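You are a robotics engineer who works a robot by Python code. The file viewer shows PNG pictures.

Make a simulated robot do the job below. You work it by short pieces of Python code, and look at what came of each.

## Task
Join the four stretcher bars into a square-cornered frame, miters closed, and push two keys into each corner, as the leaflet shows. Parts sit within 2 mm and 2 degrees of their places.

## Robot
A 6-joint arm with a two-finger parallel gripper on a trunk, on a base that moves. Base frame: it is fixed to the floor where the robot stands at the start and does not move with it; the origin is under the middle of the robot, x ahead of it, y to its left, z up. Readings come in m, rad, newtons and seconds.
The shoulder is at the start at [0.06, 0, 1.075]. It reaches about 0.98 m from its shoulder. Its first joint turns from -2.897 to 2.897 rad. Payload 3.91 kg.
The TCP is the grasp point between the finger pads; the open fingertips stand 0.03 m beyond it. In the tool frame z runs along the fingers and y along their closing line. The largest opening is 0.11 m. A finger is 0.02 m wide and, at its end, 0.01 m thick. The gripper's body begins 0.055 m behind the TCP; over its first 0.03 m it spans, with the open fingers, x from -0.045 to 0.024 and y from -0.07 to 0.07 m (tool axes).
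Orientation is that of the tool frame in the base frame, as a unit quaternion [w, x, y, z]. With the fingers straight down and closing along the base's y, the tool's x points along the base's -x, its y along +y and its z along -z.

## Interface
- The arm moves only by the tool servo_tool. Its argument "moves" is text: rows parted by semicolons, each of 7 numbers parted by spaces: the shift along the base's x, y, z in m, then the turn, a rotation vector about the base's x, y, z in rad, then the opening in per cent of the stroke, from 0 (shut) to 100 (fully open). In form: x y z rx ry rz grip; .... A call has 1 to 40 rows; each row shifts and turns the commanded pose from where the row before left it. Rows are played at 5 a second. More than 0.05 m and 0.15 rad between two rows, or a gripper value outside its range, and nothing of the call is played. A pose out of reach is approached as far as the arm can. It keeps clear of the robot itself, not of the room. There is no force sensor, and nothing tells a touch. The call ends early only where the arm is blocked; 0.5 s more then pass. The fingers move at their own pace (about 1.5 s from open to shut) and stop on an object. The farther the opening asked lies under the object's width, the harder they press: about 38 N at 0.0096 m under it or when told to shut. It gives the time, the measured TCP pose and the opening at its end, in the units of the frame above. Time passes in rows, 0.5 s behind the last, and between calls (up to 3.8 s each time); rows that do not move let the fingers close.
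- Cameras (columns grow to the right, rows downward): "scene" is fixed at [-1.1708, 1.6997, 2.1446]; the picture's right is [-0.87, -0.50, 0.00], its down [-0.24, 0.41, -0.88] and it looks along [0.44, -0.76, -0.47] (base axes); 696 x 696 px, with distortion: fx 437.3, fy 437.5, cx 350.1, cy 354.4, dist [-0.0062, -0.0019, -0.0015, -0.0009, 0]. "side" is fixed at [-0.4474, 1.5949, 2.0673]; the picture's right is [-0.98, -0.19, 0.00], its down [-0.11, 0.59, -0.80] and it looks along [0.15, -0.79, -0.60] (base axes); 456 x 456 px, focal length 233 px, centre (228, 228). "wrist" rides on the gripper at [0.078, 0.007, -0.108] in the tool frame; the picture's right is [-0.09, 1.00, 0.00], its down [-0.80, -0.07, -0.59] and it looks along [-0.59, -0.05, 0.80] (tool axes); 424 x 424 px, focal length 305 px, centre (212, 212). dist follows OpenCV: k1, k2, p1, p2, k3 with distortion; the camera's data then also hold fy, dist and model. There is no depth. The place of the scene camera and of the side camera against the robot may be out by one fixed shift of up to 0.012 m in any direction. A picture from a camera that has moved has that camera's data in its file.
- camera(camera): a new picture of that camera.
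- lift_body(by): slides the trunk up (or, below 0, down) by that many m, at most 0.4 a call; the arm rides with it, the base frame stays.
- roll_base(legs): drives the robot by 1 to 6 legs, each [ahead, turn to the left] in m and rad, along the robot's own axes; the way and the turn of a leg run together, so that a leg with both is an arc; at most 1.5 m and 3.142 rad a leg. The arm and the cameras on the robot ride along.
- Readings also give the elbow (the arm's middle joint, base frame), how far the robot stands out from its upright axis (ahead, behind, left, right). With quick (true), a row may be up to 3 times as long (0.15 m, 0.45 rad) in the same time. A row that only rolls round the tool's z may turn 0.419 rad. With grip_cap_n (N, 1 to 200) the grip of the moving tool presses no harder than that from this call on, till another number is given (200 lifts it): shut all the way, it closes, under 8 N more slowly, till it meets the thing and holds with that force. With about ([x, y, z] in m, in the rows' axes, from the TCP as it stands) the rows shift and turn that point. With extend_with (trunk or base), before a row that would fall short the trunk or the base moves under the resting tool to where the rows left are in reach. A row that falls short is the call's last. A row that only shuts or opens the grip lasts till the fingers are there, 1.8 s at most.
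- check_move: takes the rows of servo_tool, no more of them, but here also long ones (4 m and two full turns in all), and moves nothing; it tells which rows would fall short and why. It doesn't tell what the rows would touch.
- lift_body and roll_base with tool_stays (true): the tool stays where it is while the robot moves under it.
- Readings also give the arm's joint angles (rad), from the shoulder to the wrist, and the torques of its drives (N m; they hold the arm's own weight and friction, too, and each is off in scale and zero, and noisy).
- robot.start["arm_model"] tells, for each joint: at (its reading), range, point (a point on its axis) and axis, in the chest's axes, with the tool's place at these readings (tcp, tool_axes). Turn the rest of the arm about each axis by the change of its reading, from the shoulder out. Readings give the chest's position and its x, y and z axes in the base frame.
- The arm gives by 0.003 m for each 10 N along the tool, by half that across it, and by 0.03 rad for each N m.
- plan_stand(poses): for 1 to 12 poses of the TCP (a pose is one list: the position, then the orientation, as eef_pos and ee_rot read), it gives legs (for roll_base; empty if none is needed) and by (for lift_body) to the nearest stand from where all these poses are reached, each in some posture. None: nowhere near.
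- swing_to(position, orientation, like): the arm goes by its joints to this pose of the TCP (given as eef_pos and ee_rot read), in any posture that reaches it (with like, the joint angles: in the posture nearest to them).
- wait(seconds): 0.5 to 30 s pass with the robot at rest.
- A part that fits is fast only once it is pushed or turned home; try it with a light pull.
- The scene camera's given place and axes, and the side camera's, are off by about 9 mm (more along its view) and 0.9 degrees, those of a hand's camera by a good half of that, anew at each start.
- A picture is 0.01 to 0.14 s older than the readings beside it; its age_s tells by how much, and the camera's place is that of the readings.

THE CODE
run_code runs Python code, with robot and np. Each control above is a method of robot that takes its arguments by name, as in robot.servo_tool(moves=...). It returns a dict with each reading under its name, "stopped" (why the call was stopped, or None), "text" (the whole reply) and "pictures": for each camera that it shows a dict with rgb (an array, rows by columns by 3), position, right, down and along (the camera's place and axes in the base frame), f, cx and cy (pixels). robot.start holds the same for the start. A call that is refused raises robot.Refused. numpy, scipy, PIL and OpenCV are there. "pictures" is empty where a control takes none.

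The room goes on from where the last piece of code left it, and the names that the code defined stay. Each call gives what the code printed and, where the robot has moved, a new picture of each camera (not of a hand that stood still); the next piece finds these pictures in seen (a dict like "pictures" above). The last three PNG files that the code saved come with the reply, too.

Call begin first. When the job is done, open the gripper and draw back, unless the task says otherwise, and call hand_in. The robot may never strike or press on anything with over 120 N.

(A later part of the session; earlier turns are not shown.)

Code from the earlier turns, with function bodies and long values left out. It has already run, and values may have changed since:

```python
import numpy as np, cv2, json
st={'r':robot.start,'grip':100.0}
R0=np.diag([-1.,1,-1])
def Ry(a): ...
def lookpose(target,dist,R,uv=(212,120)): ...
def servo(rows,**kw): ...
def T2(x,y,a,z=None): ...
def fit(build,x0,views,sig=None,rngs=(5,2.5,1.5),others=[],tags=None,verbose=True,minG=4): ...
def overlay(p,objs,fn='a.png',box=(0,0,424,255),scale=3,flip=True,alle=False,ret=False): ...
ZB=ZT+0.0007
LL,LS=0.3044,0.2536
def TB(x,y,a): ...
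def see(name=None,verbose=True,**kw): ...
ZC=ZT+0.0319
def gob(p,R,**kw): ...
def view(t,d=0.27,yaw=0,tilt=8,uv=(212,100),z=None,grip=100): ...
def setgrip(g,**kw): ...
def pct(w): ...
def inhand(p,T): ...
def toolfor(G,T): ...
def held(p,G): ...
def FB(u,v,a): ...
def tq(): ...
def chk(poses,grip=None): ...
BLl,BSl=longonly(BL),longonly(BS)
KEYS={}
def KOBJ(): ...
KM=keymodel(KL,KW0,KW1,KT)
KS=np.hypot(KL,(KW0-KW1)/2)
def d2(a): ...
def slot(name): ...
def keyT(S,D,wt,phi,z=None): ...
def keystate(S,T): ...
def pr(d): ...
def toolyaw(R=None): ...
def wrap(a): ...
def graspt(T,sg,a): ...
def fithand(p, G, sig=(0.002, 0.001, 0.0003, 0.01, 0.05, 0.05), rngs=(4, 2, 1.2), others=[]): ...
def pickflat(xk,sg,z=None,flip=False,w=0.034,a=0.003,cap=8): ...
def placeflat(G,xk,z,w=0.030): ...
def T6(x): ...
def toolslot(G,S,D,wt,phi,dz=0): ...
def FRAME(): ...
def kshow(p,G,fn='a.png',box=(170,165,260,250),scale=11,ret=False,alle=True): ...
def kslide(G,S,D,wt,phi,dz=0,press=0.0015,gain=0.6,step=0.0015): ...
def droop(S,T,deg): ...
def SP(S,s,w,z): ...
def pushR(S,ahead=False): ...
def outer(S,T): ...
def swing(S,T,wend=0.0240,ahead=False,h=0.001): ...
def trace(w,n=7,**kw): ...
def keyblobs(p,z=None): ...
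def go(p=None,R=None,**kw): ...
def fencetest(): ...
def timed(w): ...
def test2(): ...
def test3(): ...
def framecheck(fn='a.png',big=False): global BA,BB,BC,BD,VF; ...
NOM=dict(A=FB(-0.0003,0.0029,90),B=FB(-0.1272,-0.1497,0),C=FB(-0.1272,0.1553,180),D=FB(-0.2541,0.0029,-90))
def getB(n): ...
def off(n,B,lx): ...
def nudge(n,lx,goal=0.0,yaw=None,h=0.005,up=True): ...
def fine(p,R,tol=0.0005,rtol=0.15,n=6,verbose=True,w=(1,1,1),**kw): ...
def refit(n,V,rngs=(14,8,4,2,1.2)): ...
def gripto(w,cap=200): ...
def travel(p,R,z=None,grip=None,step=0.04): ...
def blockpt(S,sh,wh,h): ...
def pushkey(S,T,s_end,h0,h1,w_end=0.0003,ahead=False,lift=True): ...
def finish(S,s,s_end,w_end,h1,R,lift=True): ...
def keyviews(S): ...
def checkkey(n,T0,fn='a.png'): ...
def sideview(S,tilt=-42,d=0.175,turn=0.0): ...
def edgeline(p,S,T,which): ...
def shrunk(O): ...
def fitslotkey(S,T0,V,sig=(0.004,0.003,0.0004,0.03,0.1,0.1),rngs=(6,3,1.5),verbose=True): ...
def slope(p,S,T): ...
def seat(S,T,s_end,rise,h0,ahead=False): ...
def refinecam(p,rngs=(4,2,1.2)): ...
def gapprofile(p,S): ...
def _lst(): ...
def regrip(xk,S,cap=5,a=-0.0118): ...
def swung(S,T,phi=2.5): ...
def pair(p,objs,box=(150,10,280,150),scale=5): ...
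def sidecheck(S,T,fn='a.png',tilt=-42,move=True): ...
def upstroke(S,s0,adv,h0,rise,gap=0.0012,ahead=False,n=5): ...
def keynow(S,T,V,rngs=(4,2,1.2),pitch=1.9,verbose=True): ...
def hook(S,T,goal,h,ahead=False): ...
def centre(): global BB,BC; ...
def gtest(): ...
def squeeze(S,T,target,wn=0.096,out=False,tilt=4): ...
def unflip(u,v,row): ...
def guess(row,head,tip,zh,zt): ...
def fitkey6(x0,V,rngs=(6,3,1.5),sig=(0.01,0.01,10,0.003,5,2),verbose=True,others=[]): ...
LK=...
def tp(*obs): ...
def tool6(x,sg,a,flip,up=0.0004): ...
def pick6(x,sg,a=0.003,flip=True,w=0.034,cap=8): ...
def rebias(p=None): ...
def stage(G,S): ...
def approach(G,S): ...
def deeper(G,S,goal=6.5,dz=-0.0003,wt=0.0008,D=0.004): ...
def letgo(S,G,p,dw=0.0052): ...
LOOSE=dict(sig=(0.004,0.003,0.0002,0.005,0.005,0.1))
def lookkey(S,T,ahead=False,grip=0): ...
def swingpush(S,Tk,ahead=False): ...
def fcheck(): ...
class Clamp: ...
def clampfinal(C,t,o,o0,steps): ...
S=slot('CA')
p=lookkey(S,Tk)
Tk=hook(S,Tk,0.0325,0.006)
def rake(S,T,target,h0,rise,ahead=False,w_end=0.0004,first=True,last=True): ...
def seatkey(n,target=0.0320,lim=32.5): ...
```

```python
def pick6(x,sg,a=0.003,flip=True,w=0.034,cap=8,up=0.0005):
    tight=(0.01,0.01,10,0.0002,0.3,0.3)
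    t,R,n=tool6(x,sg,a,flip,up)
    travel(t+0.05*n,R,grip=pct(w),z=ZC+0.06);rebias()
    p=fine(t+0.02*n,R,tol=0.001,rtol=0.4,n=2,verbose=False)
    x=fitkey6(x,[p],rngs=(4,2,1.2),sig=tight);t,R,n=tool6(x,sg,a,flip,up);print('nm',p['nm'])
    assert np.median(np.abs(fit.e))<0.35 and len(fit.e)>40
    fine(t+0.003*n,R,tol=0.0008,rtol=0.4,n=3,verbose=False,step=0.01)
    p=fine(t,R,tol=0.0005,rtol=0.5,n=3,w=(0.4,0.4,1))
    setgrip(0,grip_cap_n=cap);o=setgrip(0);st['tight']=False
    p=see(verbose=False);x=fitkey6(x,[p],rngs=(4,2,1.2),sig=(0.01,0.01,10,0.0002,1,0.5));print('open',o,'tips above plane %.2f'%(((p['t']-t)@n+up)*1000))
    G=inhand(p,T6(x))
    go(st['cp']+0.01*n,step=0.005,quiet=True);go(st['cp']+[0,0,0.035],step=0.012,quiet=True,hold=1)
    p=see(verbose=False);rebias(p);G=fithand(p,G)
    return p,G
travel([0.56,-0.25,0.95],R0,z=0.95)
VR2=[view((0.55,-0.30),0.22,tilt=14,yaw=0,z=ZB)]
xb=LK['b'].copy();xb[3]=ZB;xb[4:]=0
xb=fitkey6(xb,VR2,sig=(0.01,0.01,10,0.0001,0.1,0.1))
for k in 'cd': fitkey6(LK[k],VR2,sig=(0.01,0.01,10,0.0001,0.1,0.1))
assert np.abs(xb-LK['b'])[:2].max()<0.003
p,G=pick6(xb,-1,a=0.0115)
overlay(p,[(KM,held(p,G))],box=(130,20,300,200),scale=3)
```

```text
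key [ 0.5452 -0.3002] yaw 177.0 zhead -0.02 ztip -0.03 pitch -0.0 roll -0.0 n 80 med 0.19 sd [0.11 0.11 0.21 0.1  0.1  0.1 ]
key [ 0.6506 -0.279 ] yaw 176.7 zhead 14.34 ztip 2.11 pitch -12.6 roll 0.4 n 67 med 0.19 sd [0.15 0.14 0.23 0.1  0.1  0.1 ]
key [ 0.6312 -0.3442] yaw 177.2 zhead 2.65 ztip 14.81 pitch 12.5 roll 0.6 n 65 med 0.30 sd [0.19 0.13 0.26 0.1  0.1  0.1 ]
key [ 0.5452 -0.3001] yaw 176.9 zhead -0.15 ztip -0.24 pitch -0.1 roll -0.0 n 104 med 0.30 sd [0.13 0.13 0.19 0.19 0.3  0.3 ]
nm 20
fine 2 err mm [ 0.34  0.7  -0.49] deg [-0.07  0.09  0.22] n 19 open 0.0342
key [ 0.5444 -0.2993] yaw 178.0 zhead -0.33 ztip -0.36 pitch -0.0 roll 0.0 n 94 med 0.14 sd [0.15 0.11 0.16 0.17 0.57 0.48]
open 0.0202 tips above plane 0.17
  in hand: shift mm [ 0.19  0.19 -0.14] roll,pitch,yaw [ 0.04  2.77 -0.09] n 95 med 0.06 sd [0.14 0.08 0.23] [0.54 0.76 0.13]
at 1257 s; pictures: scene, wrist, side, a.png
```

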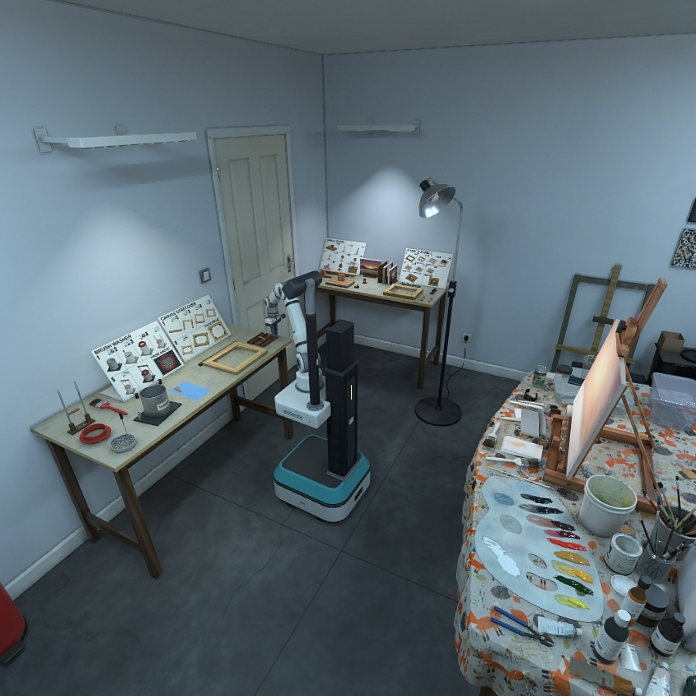

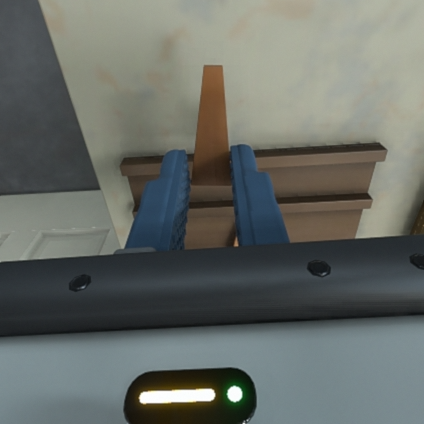

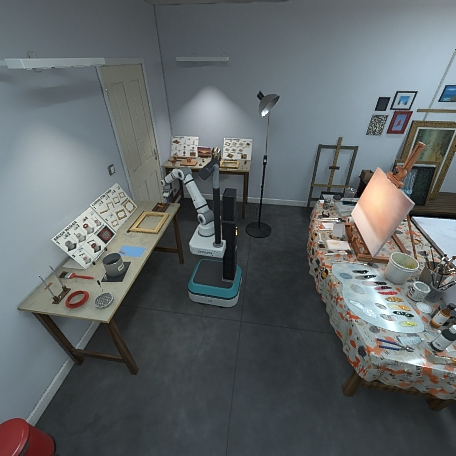

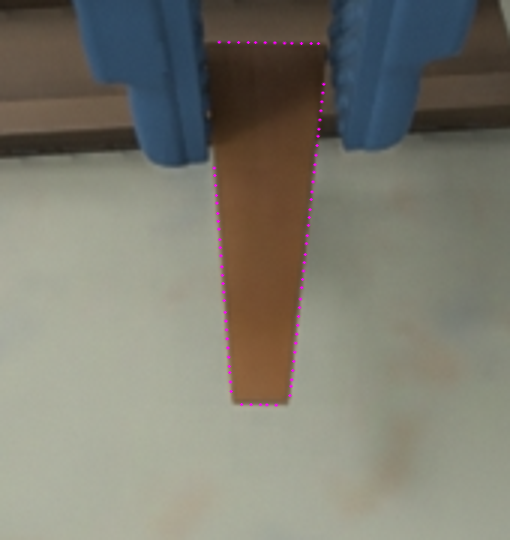

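```python
def placeflat(G,xk,z,w=0.030):
    t,R=toolfor(G,T2(*xk,z))
    travel(t+[0,0,0.04],R);rebias()
    fine(t+[0,0,0.012],R,tol=0.0008,rtol=0.4,n=3,verbose=False)
    fine(t+[0,0,0.0025],R,tol=0.0007,rtol=0.4,n=3,verbose=False,step=0.005)
    fine(t+[0,0,0.0004],R,tol=0.0006,rtol=0.5,n=3,w=(0.6,0.6,1))
    setgrip(pct(w),grip_cap_n=200);go(st['cp']+[0,0,0.025],step=0.01,quiet=True)
S=slot('BD')
p,G=stage(G,S)
t,R=toolslot(G,S,-0.012,0.002,15);t2,R2=toolslot(G,S,0.009,0.001,15);print(t,toolyaw(R))
chk([(t+[0,0,0.055],R),(t,R),(t2,R2)])
kshow(p,G,box=(160,140,270,250),scale=4)
```

```text
fine 2 err mm [-0.33  0.61 -0.33] deg [-0.21 -0.14 -0.05] n 19 open 0.0203
fit [  0.72488   0.19476 -87.27766] n 102 med|e| 0.18 sd [0.00007 0.00009 0.11963]
staged [ 10.35 186.5  -90.04]
fit [  0.72473   0.19444 -87.35289] n 54 med|e| 0.12 sd [0.00012 0.0002  0.22518]
fine 4 err mm [ 0.19 -0.1   0.06] deg [-0.2  -0.05  0.03] n 46 open 0.0324
fit [  0.72478   0.19381 -88.67832] n 50 med|e| 0.18 sd [0.00017 0.00012 0.29385]
open 0.0206 height error -0.44 n 45 [0.05 0.08 0.1 ] moved [ 0.02 -0.64 -1.32]
  in hand: shift mm [ 0.    0.03 -0.04] roll,pitch,yaw [ 0.11 -0.04  0.14] n 47 med 0.07 sd [0.47 0.15 0.28] [0.55 0.28 0.25]
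[ 0.5869 -0.0801  0.8513] -161.07550004889336
every row is in reach
at 1284 s; pictures: scene, wrist, side, a.png
```

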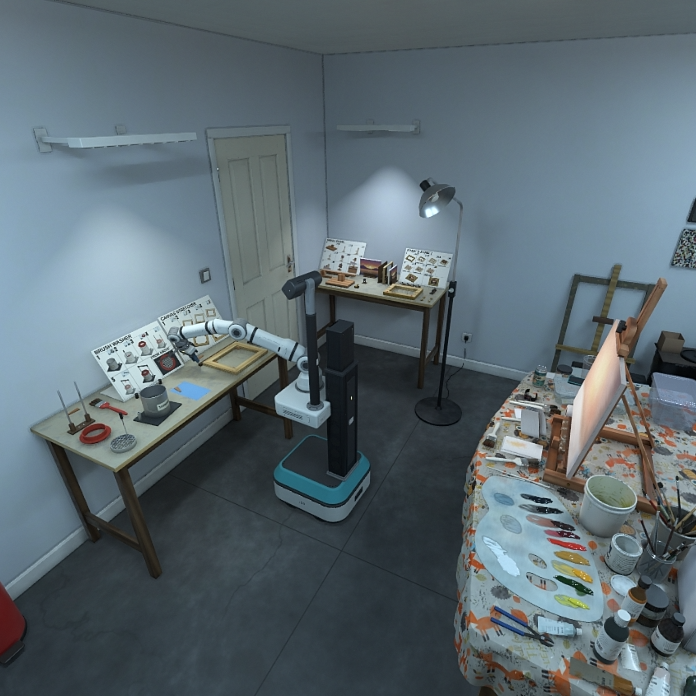

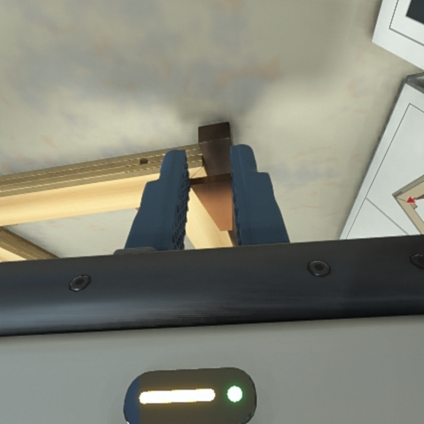

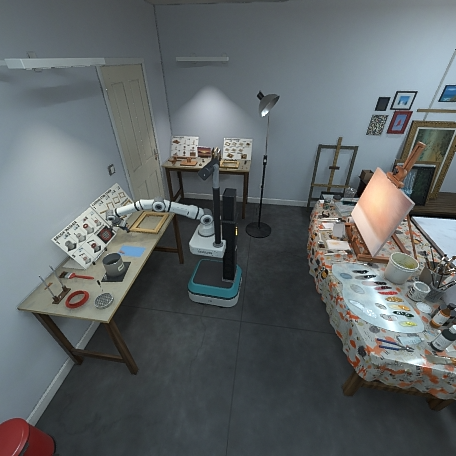

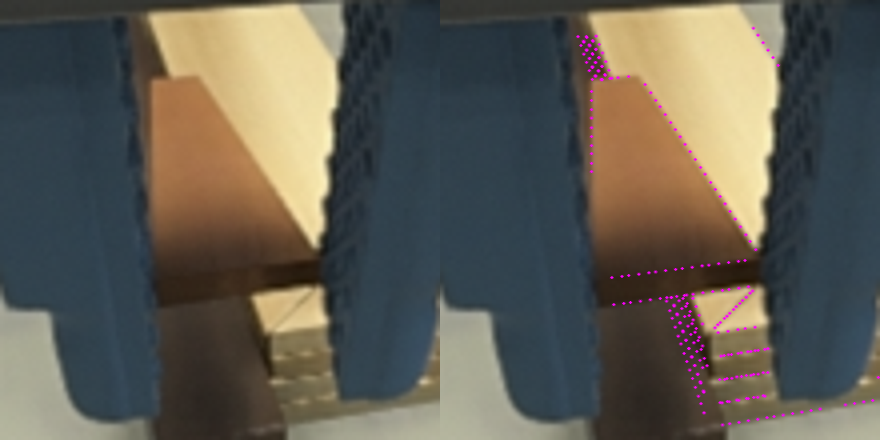

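```python
def tomouth(G,S):
    p,G=approach(G,S);dz=-0.0002
    for D in (-0.010,-0.007,-0.005,-0.0042):
        p,ks=kslide(G,S,D,0.0013,14.8,dz=dz,press=0.0016)
        if D>-0.009: dz-=0.4*ks['ztip']/1000
    G=fithand(p,G);print(pr(keystate(S,held(p,G))),'dz %.2f'%(dz*1000),tq())
    kshow(p,G,box=(180,200,250,250),scale=9)
    return p,G,dz
p,G,dz=tomouth(G,S)
```

```text
fine 2 err mm [-0.48  0.25 -0.5 ] deg [0.29 0.   0.09] n 56 open 0.0206
  in hand: shift mm [-0.09 -0.35 -0.03] roll,pitch,yaw [-0.07 -0.27  0.64] n 53 med 0.07 sd [0.44 0.15 0.28] [0.47 0.23 0.26]
fine 4 err mm [-0.36  0.53  0.23] deg [0.16 0.29 0.13] n 46 open 0.0206
  in hand: shift mm [ 0.03  0.21 -0.03] roll,pitch,yaw [-0.15 -0.21 -0.57] n 47 med 0.07 sd [0.44 0.16 0.28] [0.49 0.23 0.27]
D -11.45 wt 2.70 sh 66.08 wh 16.90 phi 14.57 ztip 2.62 zhead 2.46 pitch 0.17 roll -0.28
aim D -10.0: D -10.87 wt 1.80 sh 65.50 wh 15.94 phi 14.51 ztip 0.02 zhead 0.37 pitch -0.35 roll -0.18 | tips 0.23 n 46 rot [ 0.17  0.08 -0.28]
aim D -7.0: D -8.07 wt 1.60 sh 62.55 wh 16.34 phi 15.14 ztip -0.47 zhead 0.10 pitch -0.59 roll 0.01 | tips 0.01 n 44 rot [ 0.09 -0.21  0.34]
aim D -5.0: D -4.98 wt 1.58 sh 59.62 wh 15.75 phi 14.54 ztip -0.21 zhead -0.05 pitch -0.16 roll -0.06 | tips -0.21 n 42 rot [ 0.04  0.04 -0.26]
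aim D -4.2: D -4.68 wt 1.74 sh 59.29 wh 15.99 phi 14.62 ztip 0.05 zhead 0.23 pitch -0.18 roll 0.03 | tips 0.07 n 40 rot [-0.   -0.09 -0.18]
  in hand: shift mm [0.   0.03 0.  ] roll,pitch,yaw [-0.13 -0.03 -0.04] n 48 med 0.05 sd [0.43 0.15 0.28] [0.48 0.23 0.26]
D -4.68 wt 1.74 sh 59.30 wh 15.95 phi 14.58 ztip 0.08 zhead 0.23 pitch -0.16 roll -0.10 dz 0.06 [  0.97 -22.63  -5.18  -0.18   0.21  -0.01]
at 1295 s; pictures: scene, wrist, side, a.png
```

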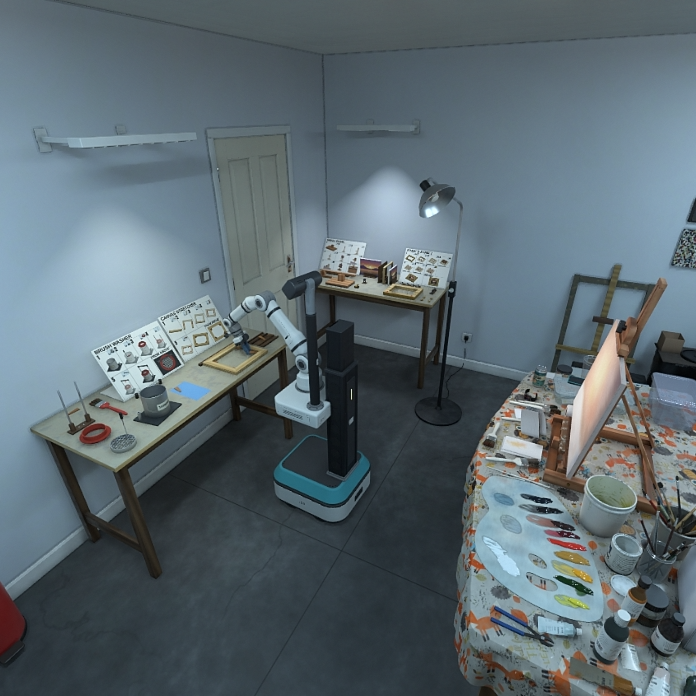

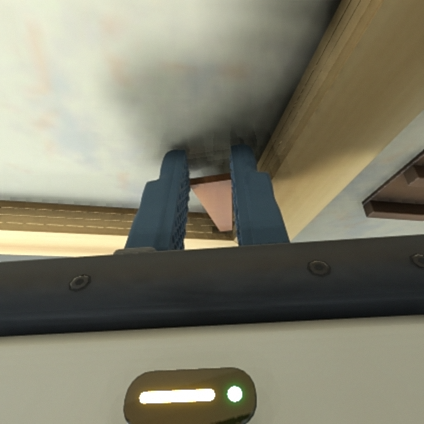

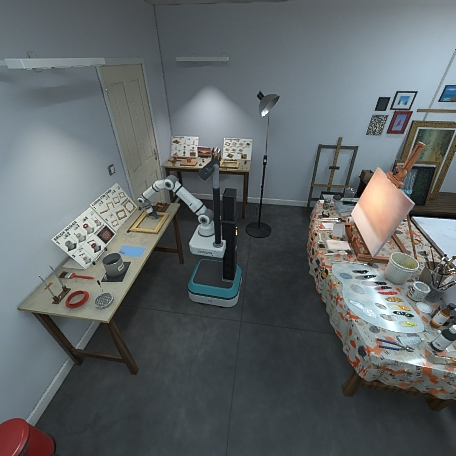

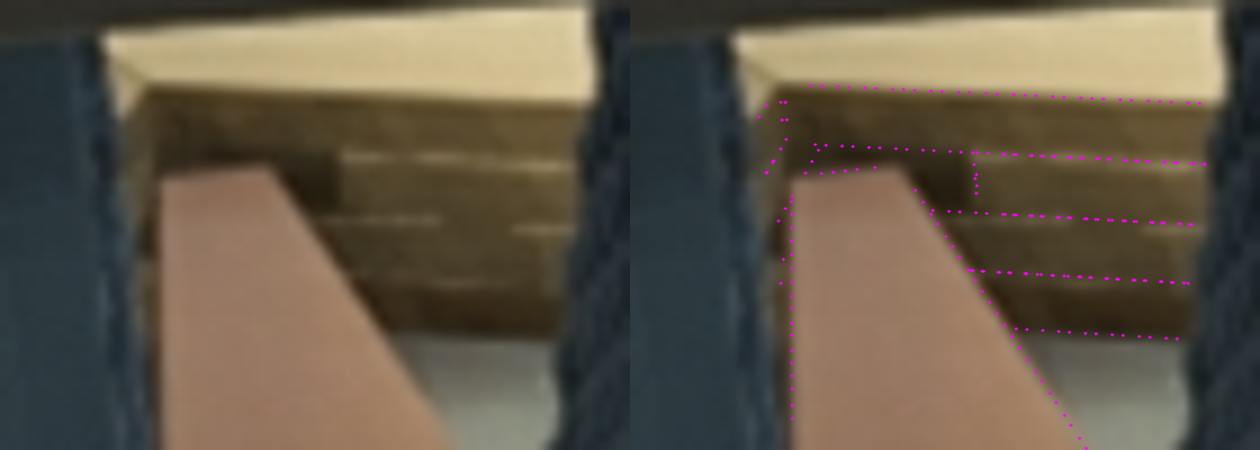

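```python
def enter(G,S,dz):
    for D in (-0.002,0.001):
        p,ks=kslide(G,S,D,0.0011,14.8,dz=dz,press=0.0016);dz-=0.4*ks['ztip']/1000
    kshow(p,G,box=(180,200,250,250),scale=9);return p,dz
p,dz=enter(G,S,dz-0.0001)
```

```text
aim D -2.0: D -4.05 wt 1.50 sh 58.67 wh 15.70 phi 14.57 ztip -0.11 zhead 0.18 pitch -0.29 roll -0.06 | tips 0.04 n 41 rot [-0.03 -0.1  -0.23]
aim D 1.0: D 0.27 wt 0.96 sh 54.25 wh 15.56 phi 14.99 ztip 0.23 zhead 0.19 pitch 0.05 roll -0.10 | tips 0.00 n 38 rot [-0.12  0.18  0.19]
at 1296 s; pictures: scene, wrist, side, a.png
```

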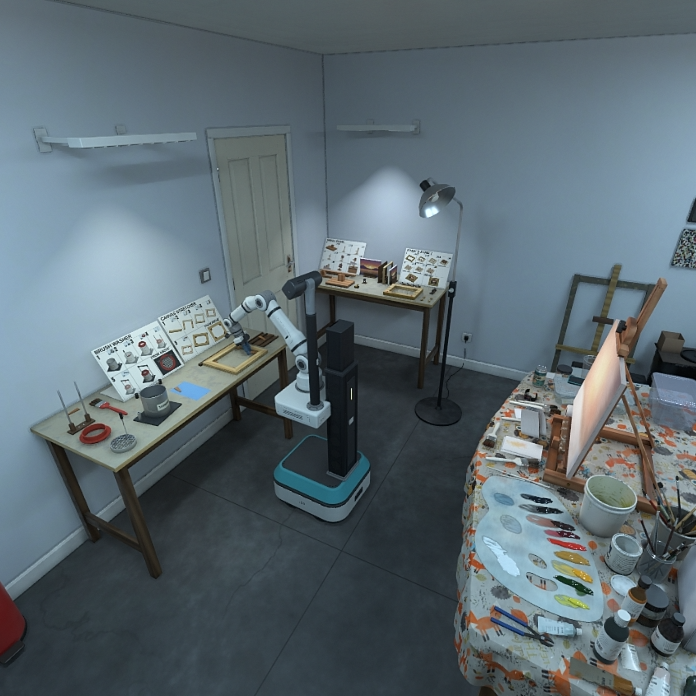

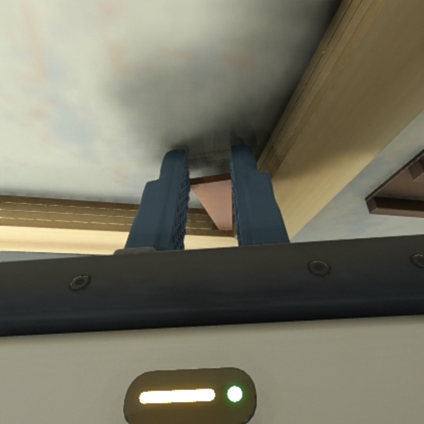

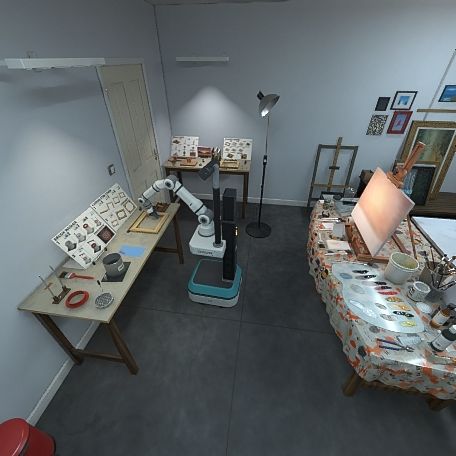

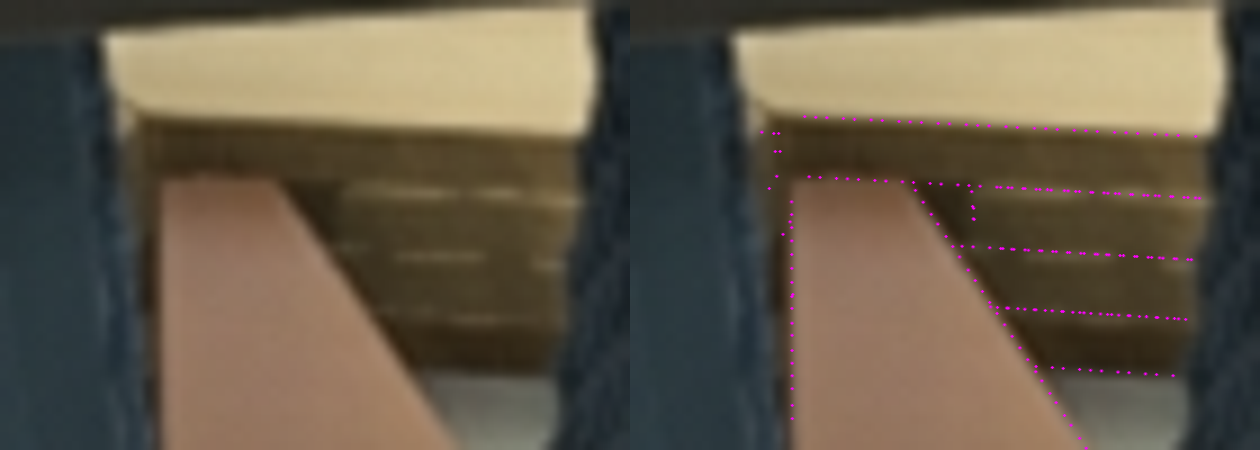

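```python
p=deeper(G,S,goal=6.9,dz=dz,wt=0.0006)
p,Tk=letgo(S,G,p)
pair(p,[(KM,Tk)],box=(150,90,270,220),scale=4)
```

```text
aim D 4.0: D 3.17 wt 0.88 sh 51.36 wh 15.44 phi 14.95 ztip 0.19 zhead 0.27 pitch -0.08 roll -0.11 | tips 0.11 n 36 rot [-0.09  0.15  0.15]
aim D 7.0: D 6.99 wt 0.79 sh 47.57 wh 15.25 phi 14.85 ztip -0.37 zhead 0.01 pitch -0.39 roll -0.14 | tips -0.11 n 33 rot [ 0.07 -0.12  0.05]
open 0.0252 0.8 s
BD D 4.24 wt 0.47 sh 49.66 wh 13.86 phi 13.95 ztip 0.02 zhead -10.00 pitch 10.29 roll -0.70 | n 69 med 0.18 sd [0.77 0.13 0.35] [1.03 1.08 0.25]
at 1301 s; pictures: scene, wrist, side, a.png
```

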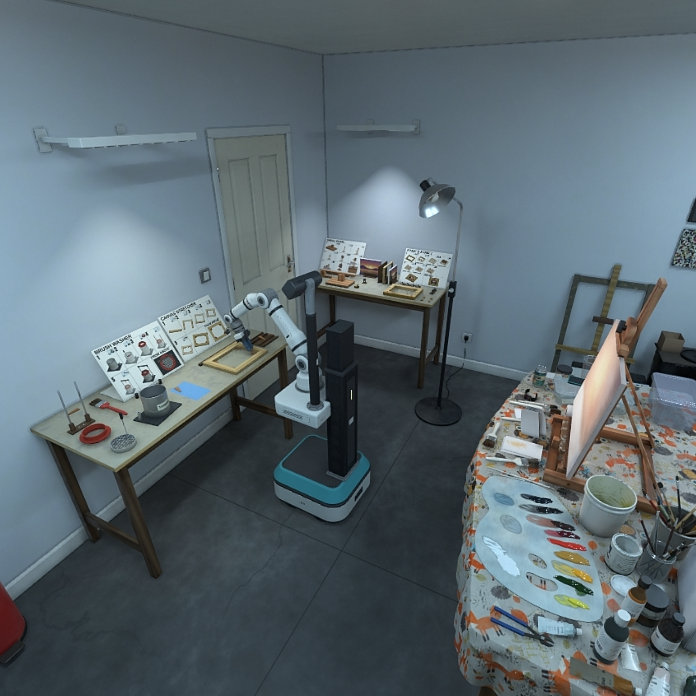

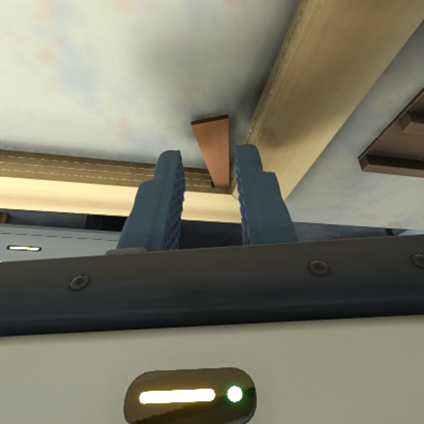

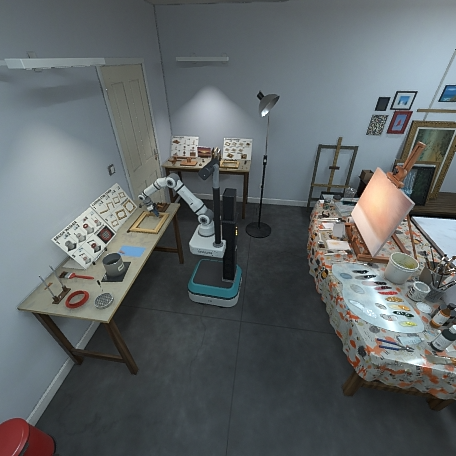

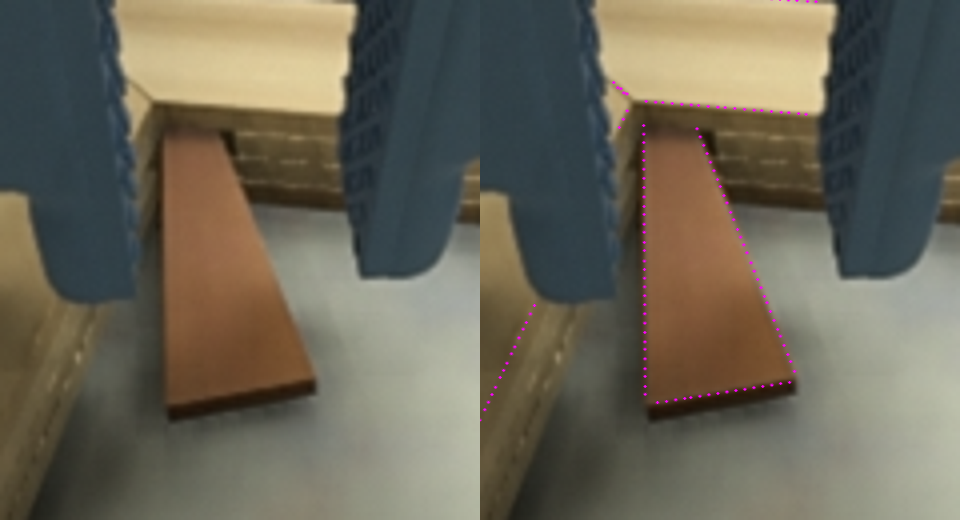

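```python
def zlow(S,sh):
    D=KS-sh;return max(0.0,S['h']-0.00248-sh*0.00095/max(D+0.001,0.002))
def sagged(S,T):
    ks=keystate(S,T);sh=ks['sh']/1000;zl=zlow(S,sh);pit=np.degrees(np.arctan((S['h']-0.00248-zl)/sh))
    T1=keyT(S,ks['D']/1000,ks['wt']/1000,ks['phi']);R=T1[0]@Ry(-pit);P=T1[1].copy();P[2]=ZB+zl
    d=(sh-keystate(S,(R,P))['sh']/1000);return (R,P+d*S['es'])
def look2(S,T=None,ahead=False,rng=(6,3,1.5)):
    "look at the corner from above; refit how far the two bars stand out there; return the picture and the slot"
    R=pushR(S,ahead);t=lookpose(SP(S,0.018,0.010,ZB+0.01),0.19,R,(212,72))
    travel(t,R,z=ZC+0.04,grip=0 if st['r']['opening']>0.001 else None);go(hold=1,quiet=True);p=see(verbose=False);rebias(p);msg=''
    for n in S['name']:
        if n=='A': continue
        B=getB(n).copy();L=LL if n=='D' else LS;M=BLl if n=='D' else BSl;lx=(S['O'][:2]-B[:2])@d2(B[2])[:2];piv=-np.sign(lx)*L/2
        def mk(x):
            a=np.degrees(x[0]/(lx-piv));return np.r_[B[:2]+piv*(d2(B[2])-d2(B[2]+a))[:2],B[2]+a]
        try: x=fit(lambda x:[(M,TB(*mk(x)))],np.zeros(1),[p],sig=[0.003],rngs=rng,verbose=False,others=KOBJ()+([(KM,T)] if T else []))
        except Exception as e: msg+=' %s nofit'%n;continue
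        if len(fit.e)>15: globals()['B'+n]=mk(x)
        msg+=' %s out %.2f (n %d)'%(n,off(n,getB(n),lx),len(fit.e))
    print('  bars:'+msg,'nm',p['nm']);return p,slot(S['name'])
def doswing(S,Tk,ahead):
    go(st['cp']+[0,0,0.02],quiet=True);st['tight']=False
    p,S=look2(S,Tk,ahead);Tk=fitslotkey(S,sagged(S,Tk),[p],**LOOSE);Tk=fitslotkey(S,sagged(S,Tk),[p],rngs=(2,1.2),**LOOSE)
    assert np.median(np.abs(fit.e))<0.35
    swing(S,Tk,h=0.001,ahead=ahead,wend=0.0245)
    ks=keystate(S,Tk);T1=sagged(S,keyT(S,ks['D']/1000+0.001,0.001,3.2))
    p,S=look2(S,T1,ahead);Tk=fitslotkey(S,T1,[p],rngs=(10,6,3,1.5),**LOOSE);Tk=fitslotkey(S,sagged(S,Tk),[p],rngs=(2,1.2),**LOOSE)
    return p,S,Tk
p,S,Tk=doswing(S,Tk,True)
pair(p,[(KM,Tk)],box=(140,0,290,160),scale=4)
```

```text
bars: B out -0.04 (n 147) D out 0.40 (n 93) nm 83
BD D 5.16 wt 0.04 sh 49.10 wh 13.86 phi 14.29 ztip 0.38 zhead -6.68 pitch 7.23 roll -0.08 | n 84 med 0.09 sd [0.17 0.08 0.19] [0.29 0.27 0.15]
BD D 5.36 wt -0.03 sh 48.98 wh 13.84 phi 14.31 ztip 0.28 zhead -6.08 pitch 6.51 roll -0.04 | n 84 med 0.08 sd [0.17 0.09 0.19] [0.29 0.27 0.16]
fine 4 err mm [0.25 0.49 0.53] deg [-0.22  0.08  0.05] n 21 open 0.0002
swing end err w -0.02 z -0.22
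  bars: B out -0.05 (n 137) D out 0.46 (n 90) nm 86
BD D 5.80 wt -0.08 sh 50.07 wh 3.62 phi 3.79 ztip 0.23 zhead -6.89 pitch 7.30 roll -0.12 | n 81 med 0.26 sd [0.18 0.17 0.2 ] [0.28 0.28 0.28]
BD D 5.83 wt 0.64 sh 50.07 wh 3.41 phi 2.84 ztip 0.12 zhead -7.20 pitch 7.50 roll 0.09 | n 85 med 0.17 sd [0.16 0.1  0.19] [0.28 0.27 0.19]
at 1322 s; pictures: scene, wrist, side, a.png
```

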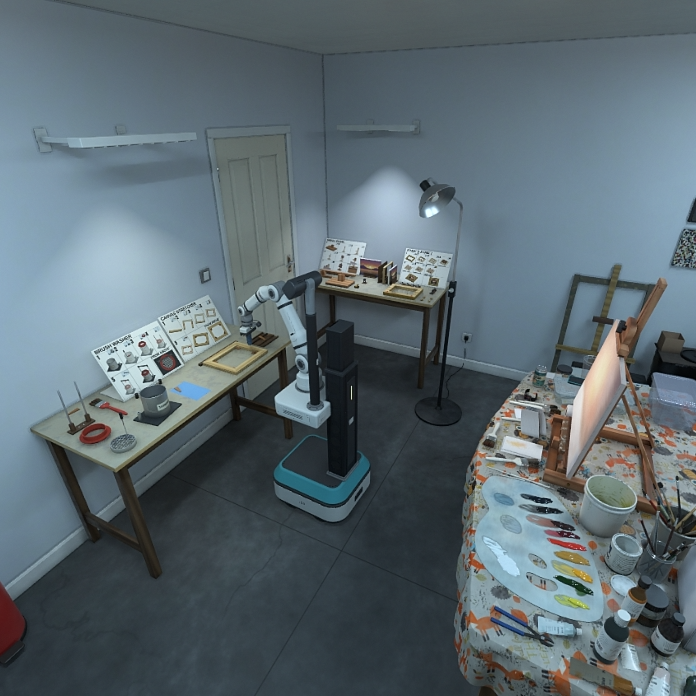

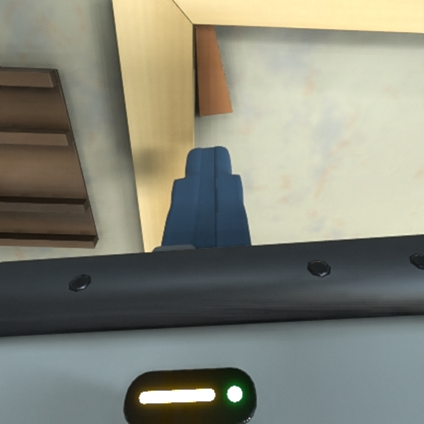

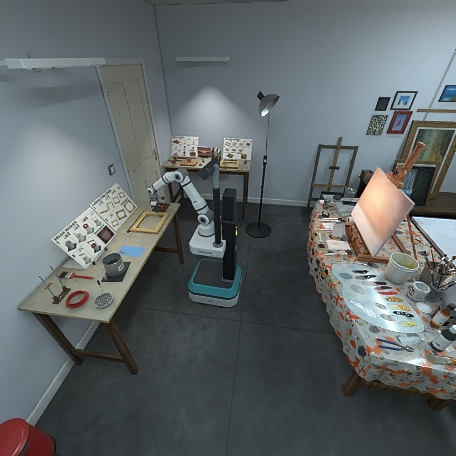

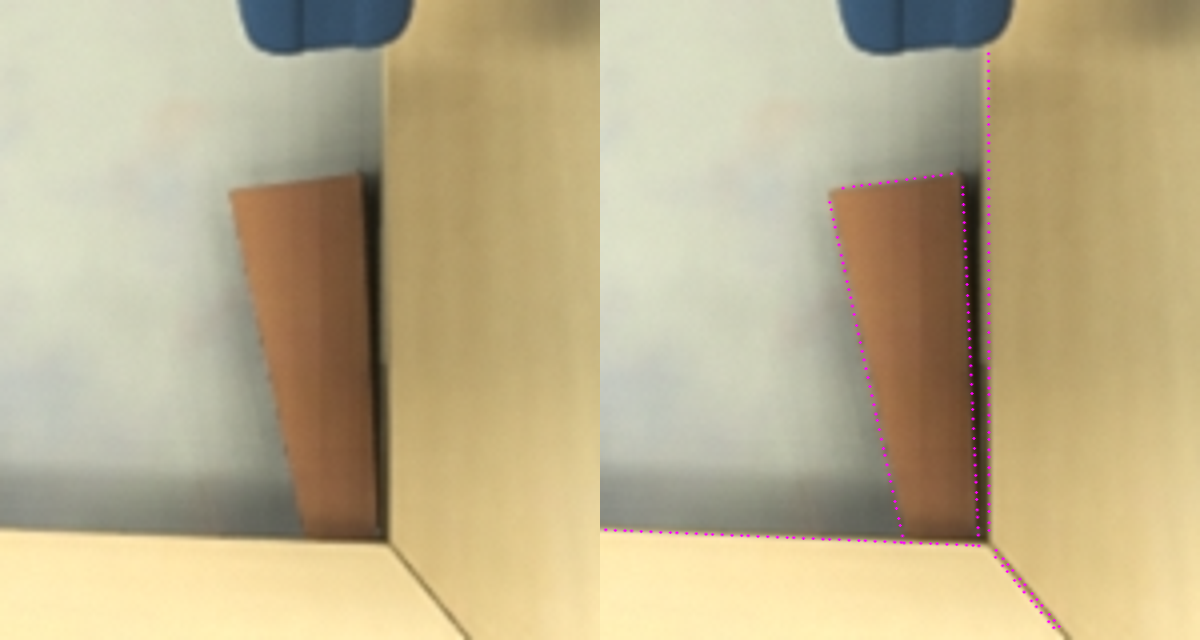

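```python
def pushin(S,T,ahead,final=0.0321):
    for i in range(9):
        ks=keystate(S,T);s0=ks['sh']/1000
        if s0<0.03255: break
        s1=s0-0.0045 if s0>0.0385 else (0.0338 if s0>0.0357 else final)
        band=s1*0.00095/(KS-s1+0.001);h1=zlow(S,s1)+0.0017
        rise=min(S['h']-0.002+0.5*band-zlow(S,s0),0.0012+1.3*(s0-s1),h1-0.0006);h0=max(0.0006,h1-rise-(0.001 if s0<0.036 else 0))
        w0=max(ks['wh']/1000,0.0004);w1=max(0.0004,w0*(s1-0.037)/(s0-0.037)) if s0>0.038 else 0.0004
        end=rake(S,T,s1,h0,rise,ahead,w_end=w1)
        T1=sagged(S,keyT(S,KS-end,0.0002,np.degrees((w1-0.0002)/KS)))
        p,S=look2(S,T1,ahead)
        T=fitslotkey(S,T1,[p],rngs=(6,3,1.5),sig=(0.004,0.002,0.0002,0.005,0.005,0.03))
        ok=np.median(np.abs(fit.e))<0.4 and abs(keystate(S,T)['sh']-end*1000)<1.5
        lx=lambda n:(S['O'][:2]-getB(n)[:2])@d2(getB(n)[2])[:2]
        if not ok or any(off(n,getB(n),lx(n))>1.5 for n in S['name'] if n!='A'): print('STOP');break
    else: print('not done')
    return st['p'],S,T
p,S,Tk=pushin(S,Tk,True)
pair(p,[(KM,Tk)],box=(140,0,290,160),scale=4)
```

```text
stroke from 51.50 h 0.03 to 46.03 h 8.33 w 1.06 n 54 [ 0.08 -7.69  0.08]
  bars: B out -0.18 (n 144) D out 3.17 (n 90) nm 90
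BD D 7.50 wt -0.46 sh 48.76 wh 0.16 phi 0.63 ztip 0.41 zhead -4.07 pitch 4.59 roll 0.12 | n 84 med 0.16 sd [0.15 0.09 0.19] [0.29 0.28 0.18]
STOP
at 1330 s; pictures: scene, wrist, side, a.png
```

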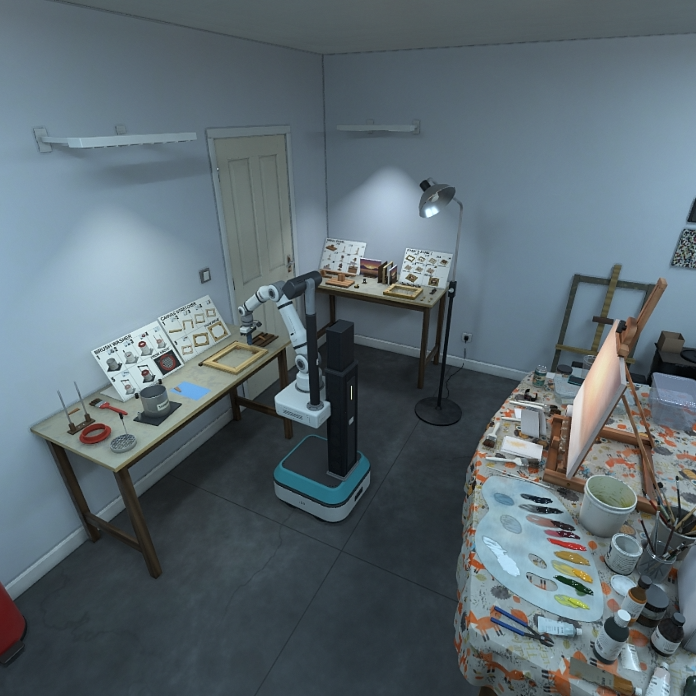

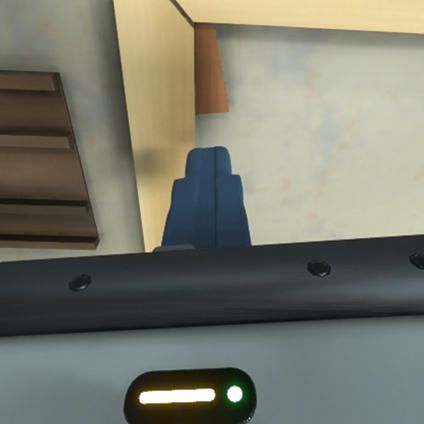

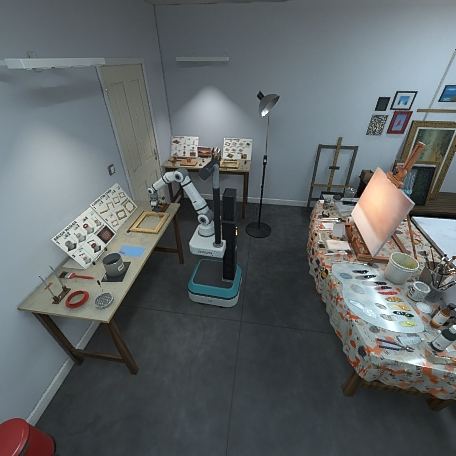

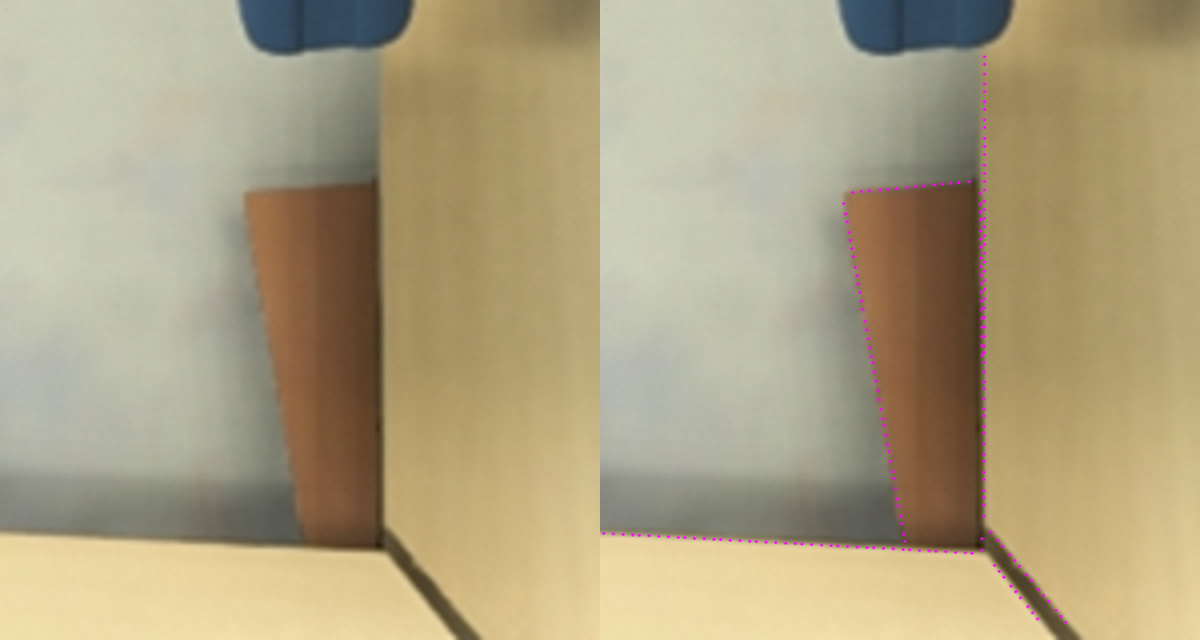

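```python
def nomslot(name,d=0.0):
    keep={n:getB(n).copy() for n in 'BCD'};n=name[1]
    if n!='A':
        N=NOM[n].copy();N[:2]-=d2(N[2]+90)[:2]*d;globals()['B'+n]=N
    S=slot(name)
    for n in keep: globals()['B'+n]=keep[n]
    return S
def pinchin(S,T,end=0.0358,out=False):
    Sn=nomslot(S['name']);C=Clamp(Sn,out=out)
    ks=keystate(Sn,T);s0=ks['sh']/1000;barout=max(0,(Sn['O']-S['O'])@S['es']);rel=s0+barout;w0=max(ks['wh']/1000,0)
    n=max(1,int(np.floor((rel-end)/0.0040)));ss=np.linspace(rel,end,n+1)[1:]
    H=lambda s:max(0.0009,zlow(S,s)-0.0012) if S['sg']>0 else float(np.interp(s,[0.035,0.040,0.048],[0.0036,0.003,0.0009]))
    side=lambda s:0.003+w0*np.clip((s-0.038)/max(rel-0.038,0.001),0,1)
    t,o=C.solve(ss[0],H(rel),0.0002,side(rel));o0=o+2*(max(barout,s0-ss[0])+0.003)
    o0=0.11 if o0>0.104 else o0
    travel(t+[0,0,0.04],C.R,z=ZC+0.045,grip=pct(o0),step=0.03);rebias()
    fine(t+[0,0,0.022],C.R,tol=0.001,rtol=0.4,n=3,verbose=False)
    p=fine(t,C.R,tol=0.0007,rtol=0.4,n=3,step=0.006,verbose=False);C.tell(p,'start')
    for i,s in enumerate(ss):
        t,o=C.solve(s,H(s),0.0002,side(s))
        if i==0:
            # take up the free travel first, then rise while closing
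            o1=o+2*max(barout,s0-s)
            if o0-o1>0.004 and o1-o>0.004: setgrip(pct(o1),grip_cap_n=200)
        go(st['cp']+(t-p['t']),grip=pct(o),step=0.002,quiet=True,grip_cap_n=200);setgrip(pct(o))
        p=see(verbose=False)
        if p['nm']<8: refinecam(p)
        C.tell(p)
    st['pq']=p;setgrip(pct(o+0.008));st['tight']=False
    go(st['cp']+[0,0,0.035],step=0.012,quiet=True,hold=1)
    if S['name'][1]!='A':
        n=S['name'][1];B=getB(n).copy();L=LL if n=='D' else LS;lx=(S['O'][:2]-B[:2])@d2(B[2])[:2];piv=-np.sign(lx)*L/2
        a=np.degrees(off(n,B,lx)/1000/(lx-piv));globals()['B'+n]=np.r_[B[:2]+piv*(d2(B[2])-d2(B[2]+a))[:2],B[2]+a]
    return sagged(Sn,keyT(Sn,KS-end,0.0,0.3))
T1=pinchin(S,Tk)
p,S=look2(slot('BD'),T1,True);Tk=fitslotkey(S,T1,[p],rngs=(6,3,1.5),sig=(0.004,0.002,0.0002,0.005,0.005,0.03))
pair(p,[(KM,Tk)],box=(140,0,290,160),scale=4)
```

```text
  start open 95.2 head 50.73 side 3.43 h 3.14 gap 6.03 n 15 [-0.21 -7.22  0.06]
   open 83.2 head 44.53 side 3.77 h 5.10 gap 0.33 n 18 [-0.06 -7.17  0.09]
   open 78.5 head 39.29 side 2.98 h 6.18 gap 0.81 n 19 [ 0.23 -6.11  0.28]
   open 74.2 head 36.01 side 3.48 h 7.28 gap -0.11 n 19 [-0.19 -7.09  0.05]
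  bars: B out 0.12 (n 146) D out 1.02 (n 89) nm 91
BD D 13.26 wt -0.61 sh 43.12 wh 0.08 phi 0.70 ztip 0.14 zhead -2.33 pitch 2.52 roll -0.03 | n 65 med 0.22 sd [0.41 0.1  0.2 ] [0.29 0.29 0.23]
at 1349 s; pictures: scene, wrist, side, a.png
```

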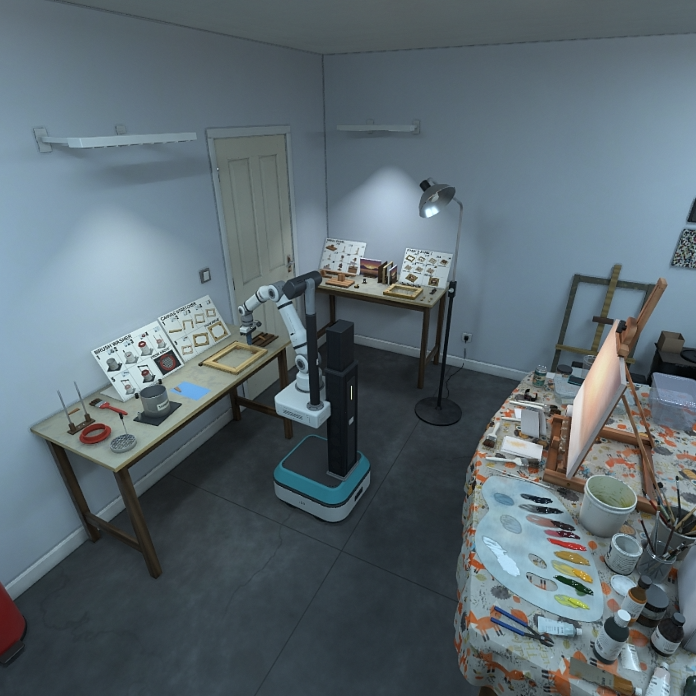

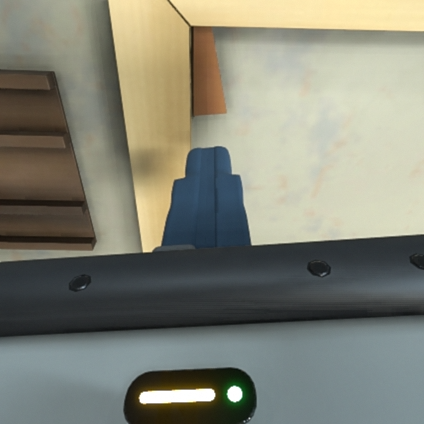

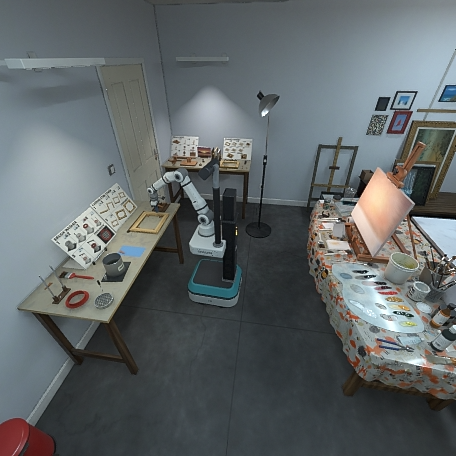

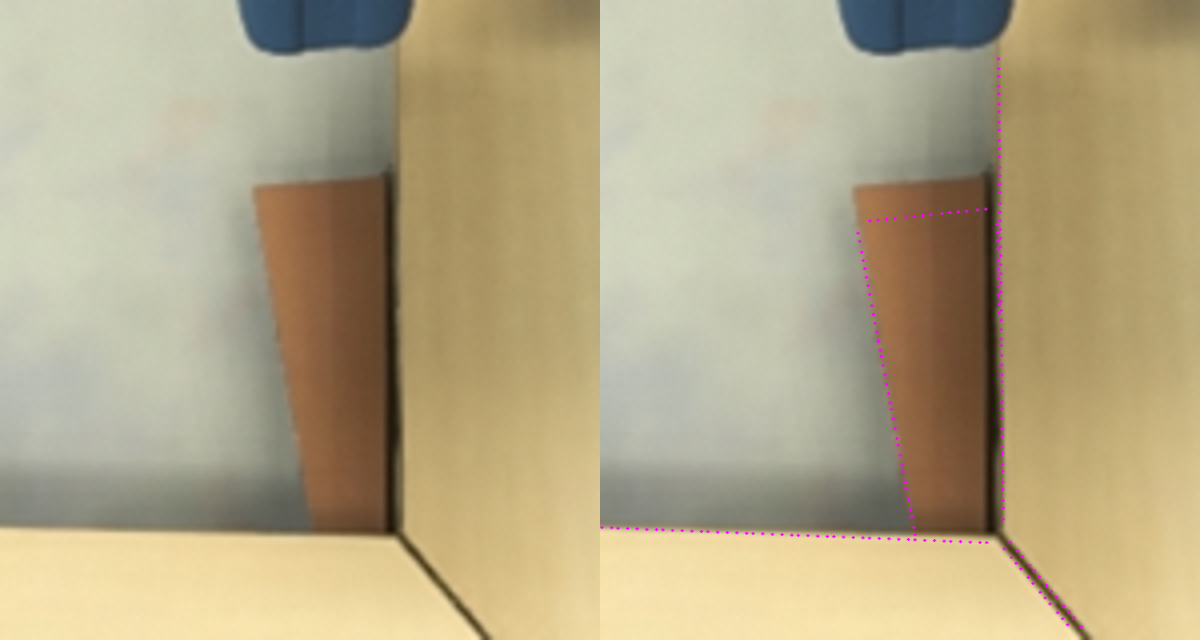

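```python
ptop=p
BD=FB(-0.254,0.0029,-90.0)
p,S=look2(slot('BD'),None,True,rng=(3,1.5));ptop=p
ps=sideview(S,tilt=-35,d=0.19,turn=-0.0);print(ps['nm']);refinecam(ps)
T0=keyT(S,0.005,0.001,0.5);R_=T0[0]@Ry(-10);T0=(R_,np.r_[T0[1][:2],ZB+0.0005])
Tk=fitslotkey(S,T0,[ptop,ps],sig=(0.004,0.003,0.002,0.05,0.1,0.1),rngs=(10,6,3,1.5))
pair(ps,[(KM,Tk)],box=(130,0,310,130),scale=4)
```

```text
bars: B out 0.14 (n 146) D out 1.11 (n 90) nm 90
0
BD D 5.32 wt -1.42 sh 50.76 wh 1.89 phi 3.37 ztip -2.94 zhead -8.95 pitch 6.15 roll 4.52 | n 146 med 0.31 sd [0.15 0.13 0.2 ] [0.67 0.37 0.22]
at 1353 s; pictures: scene, wrist, side, a.png
```

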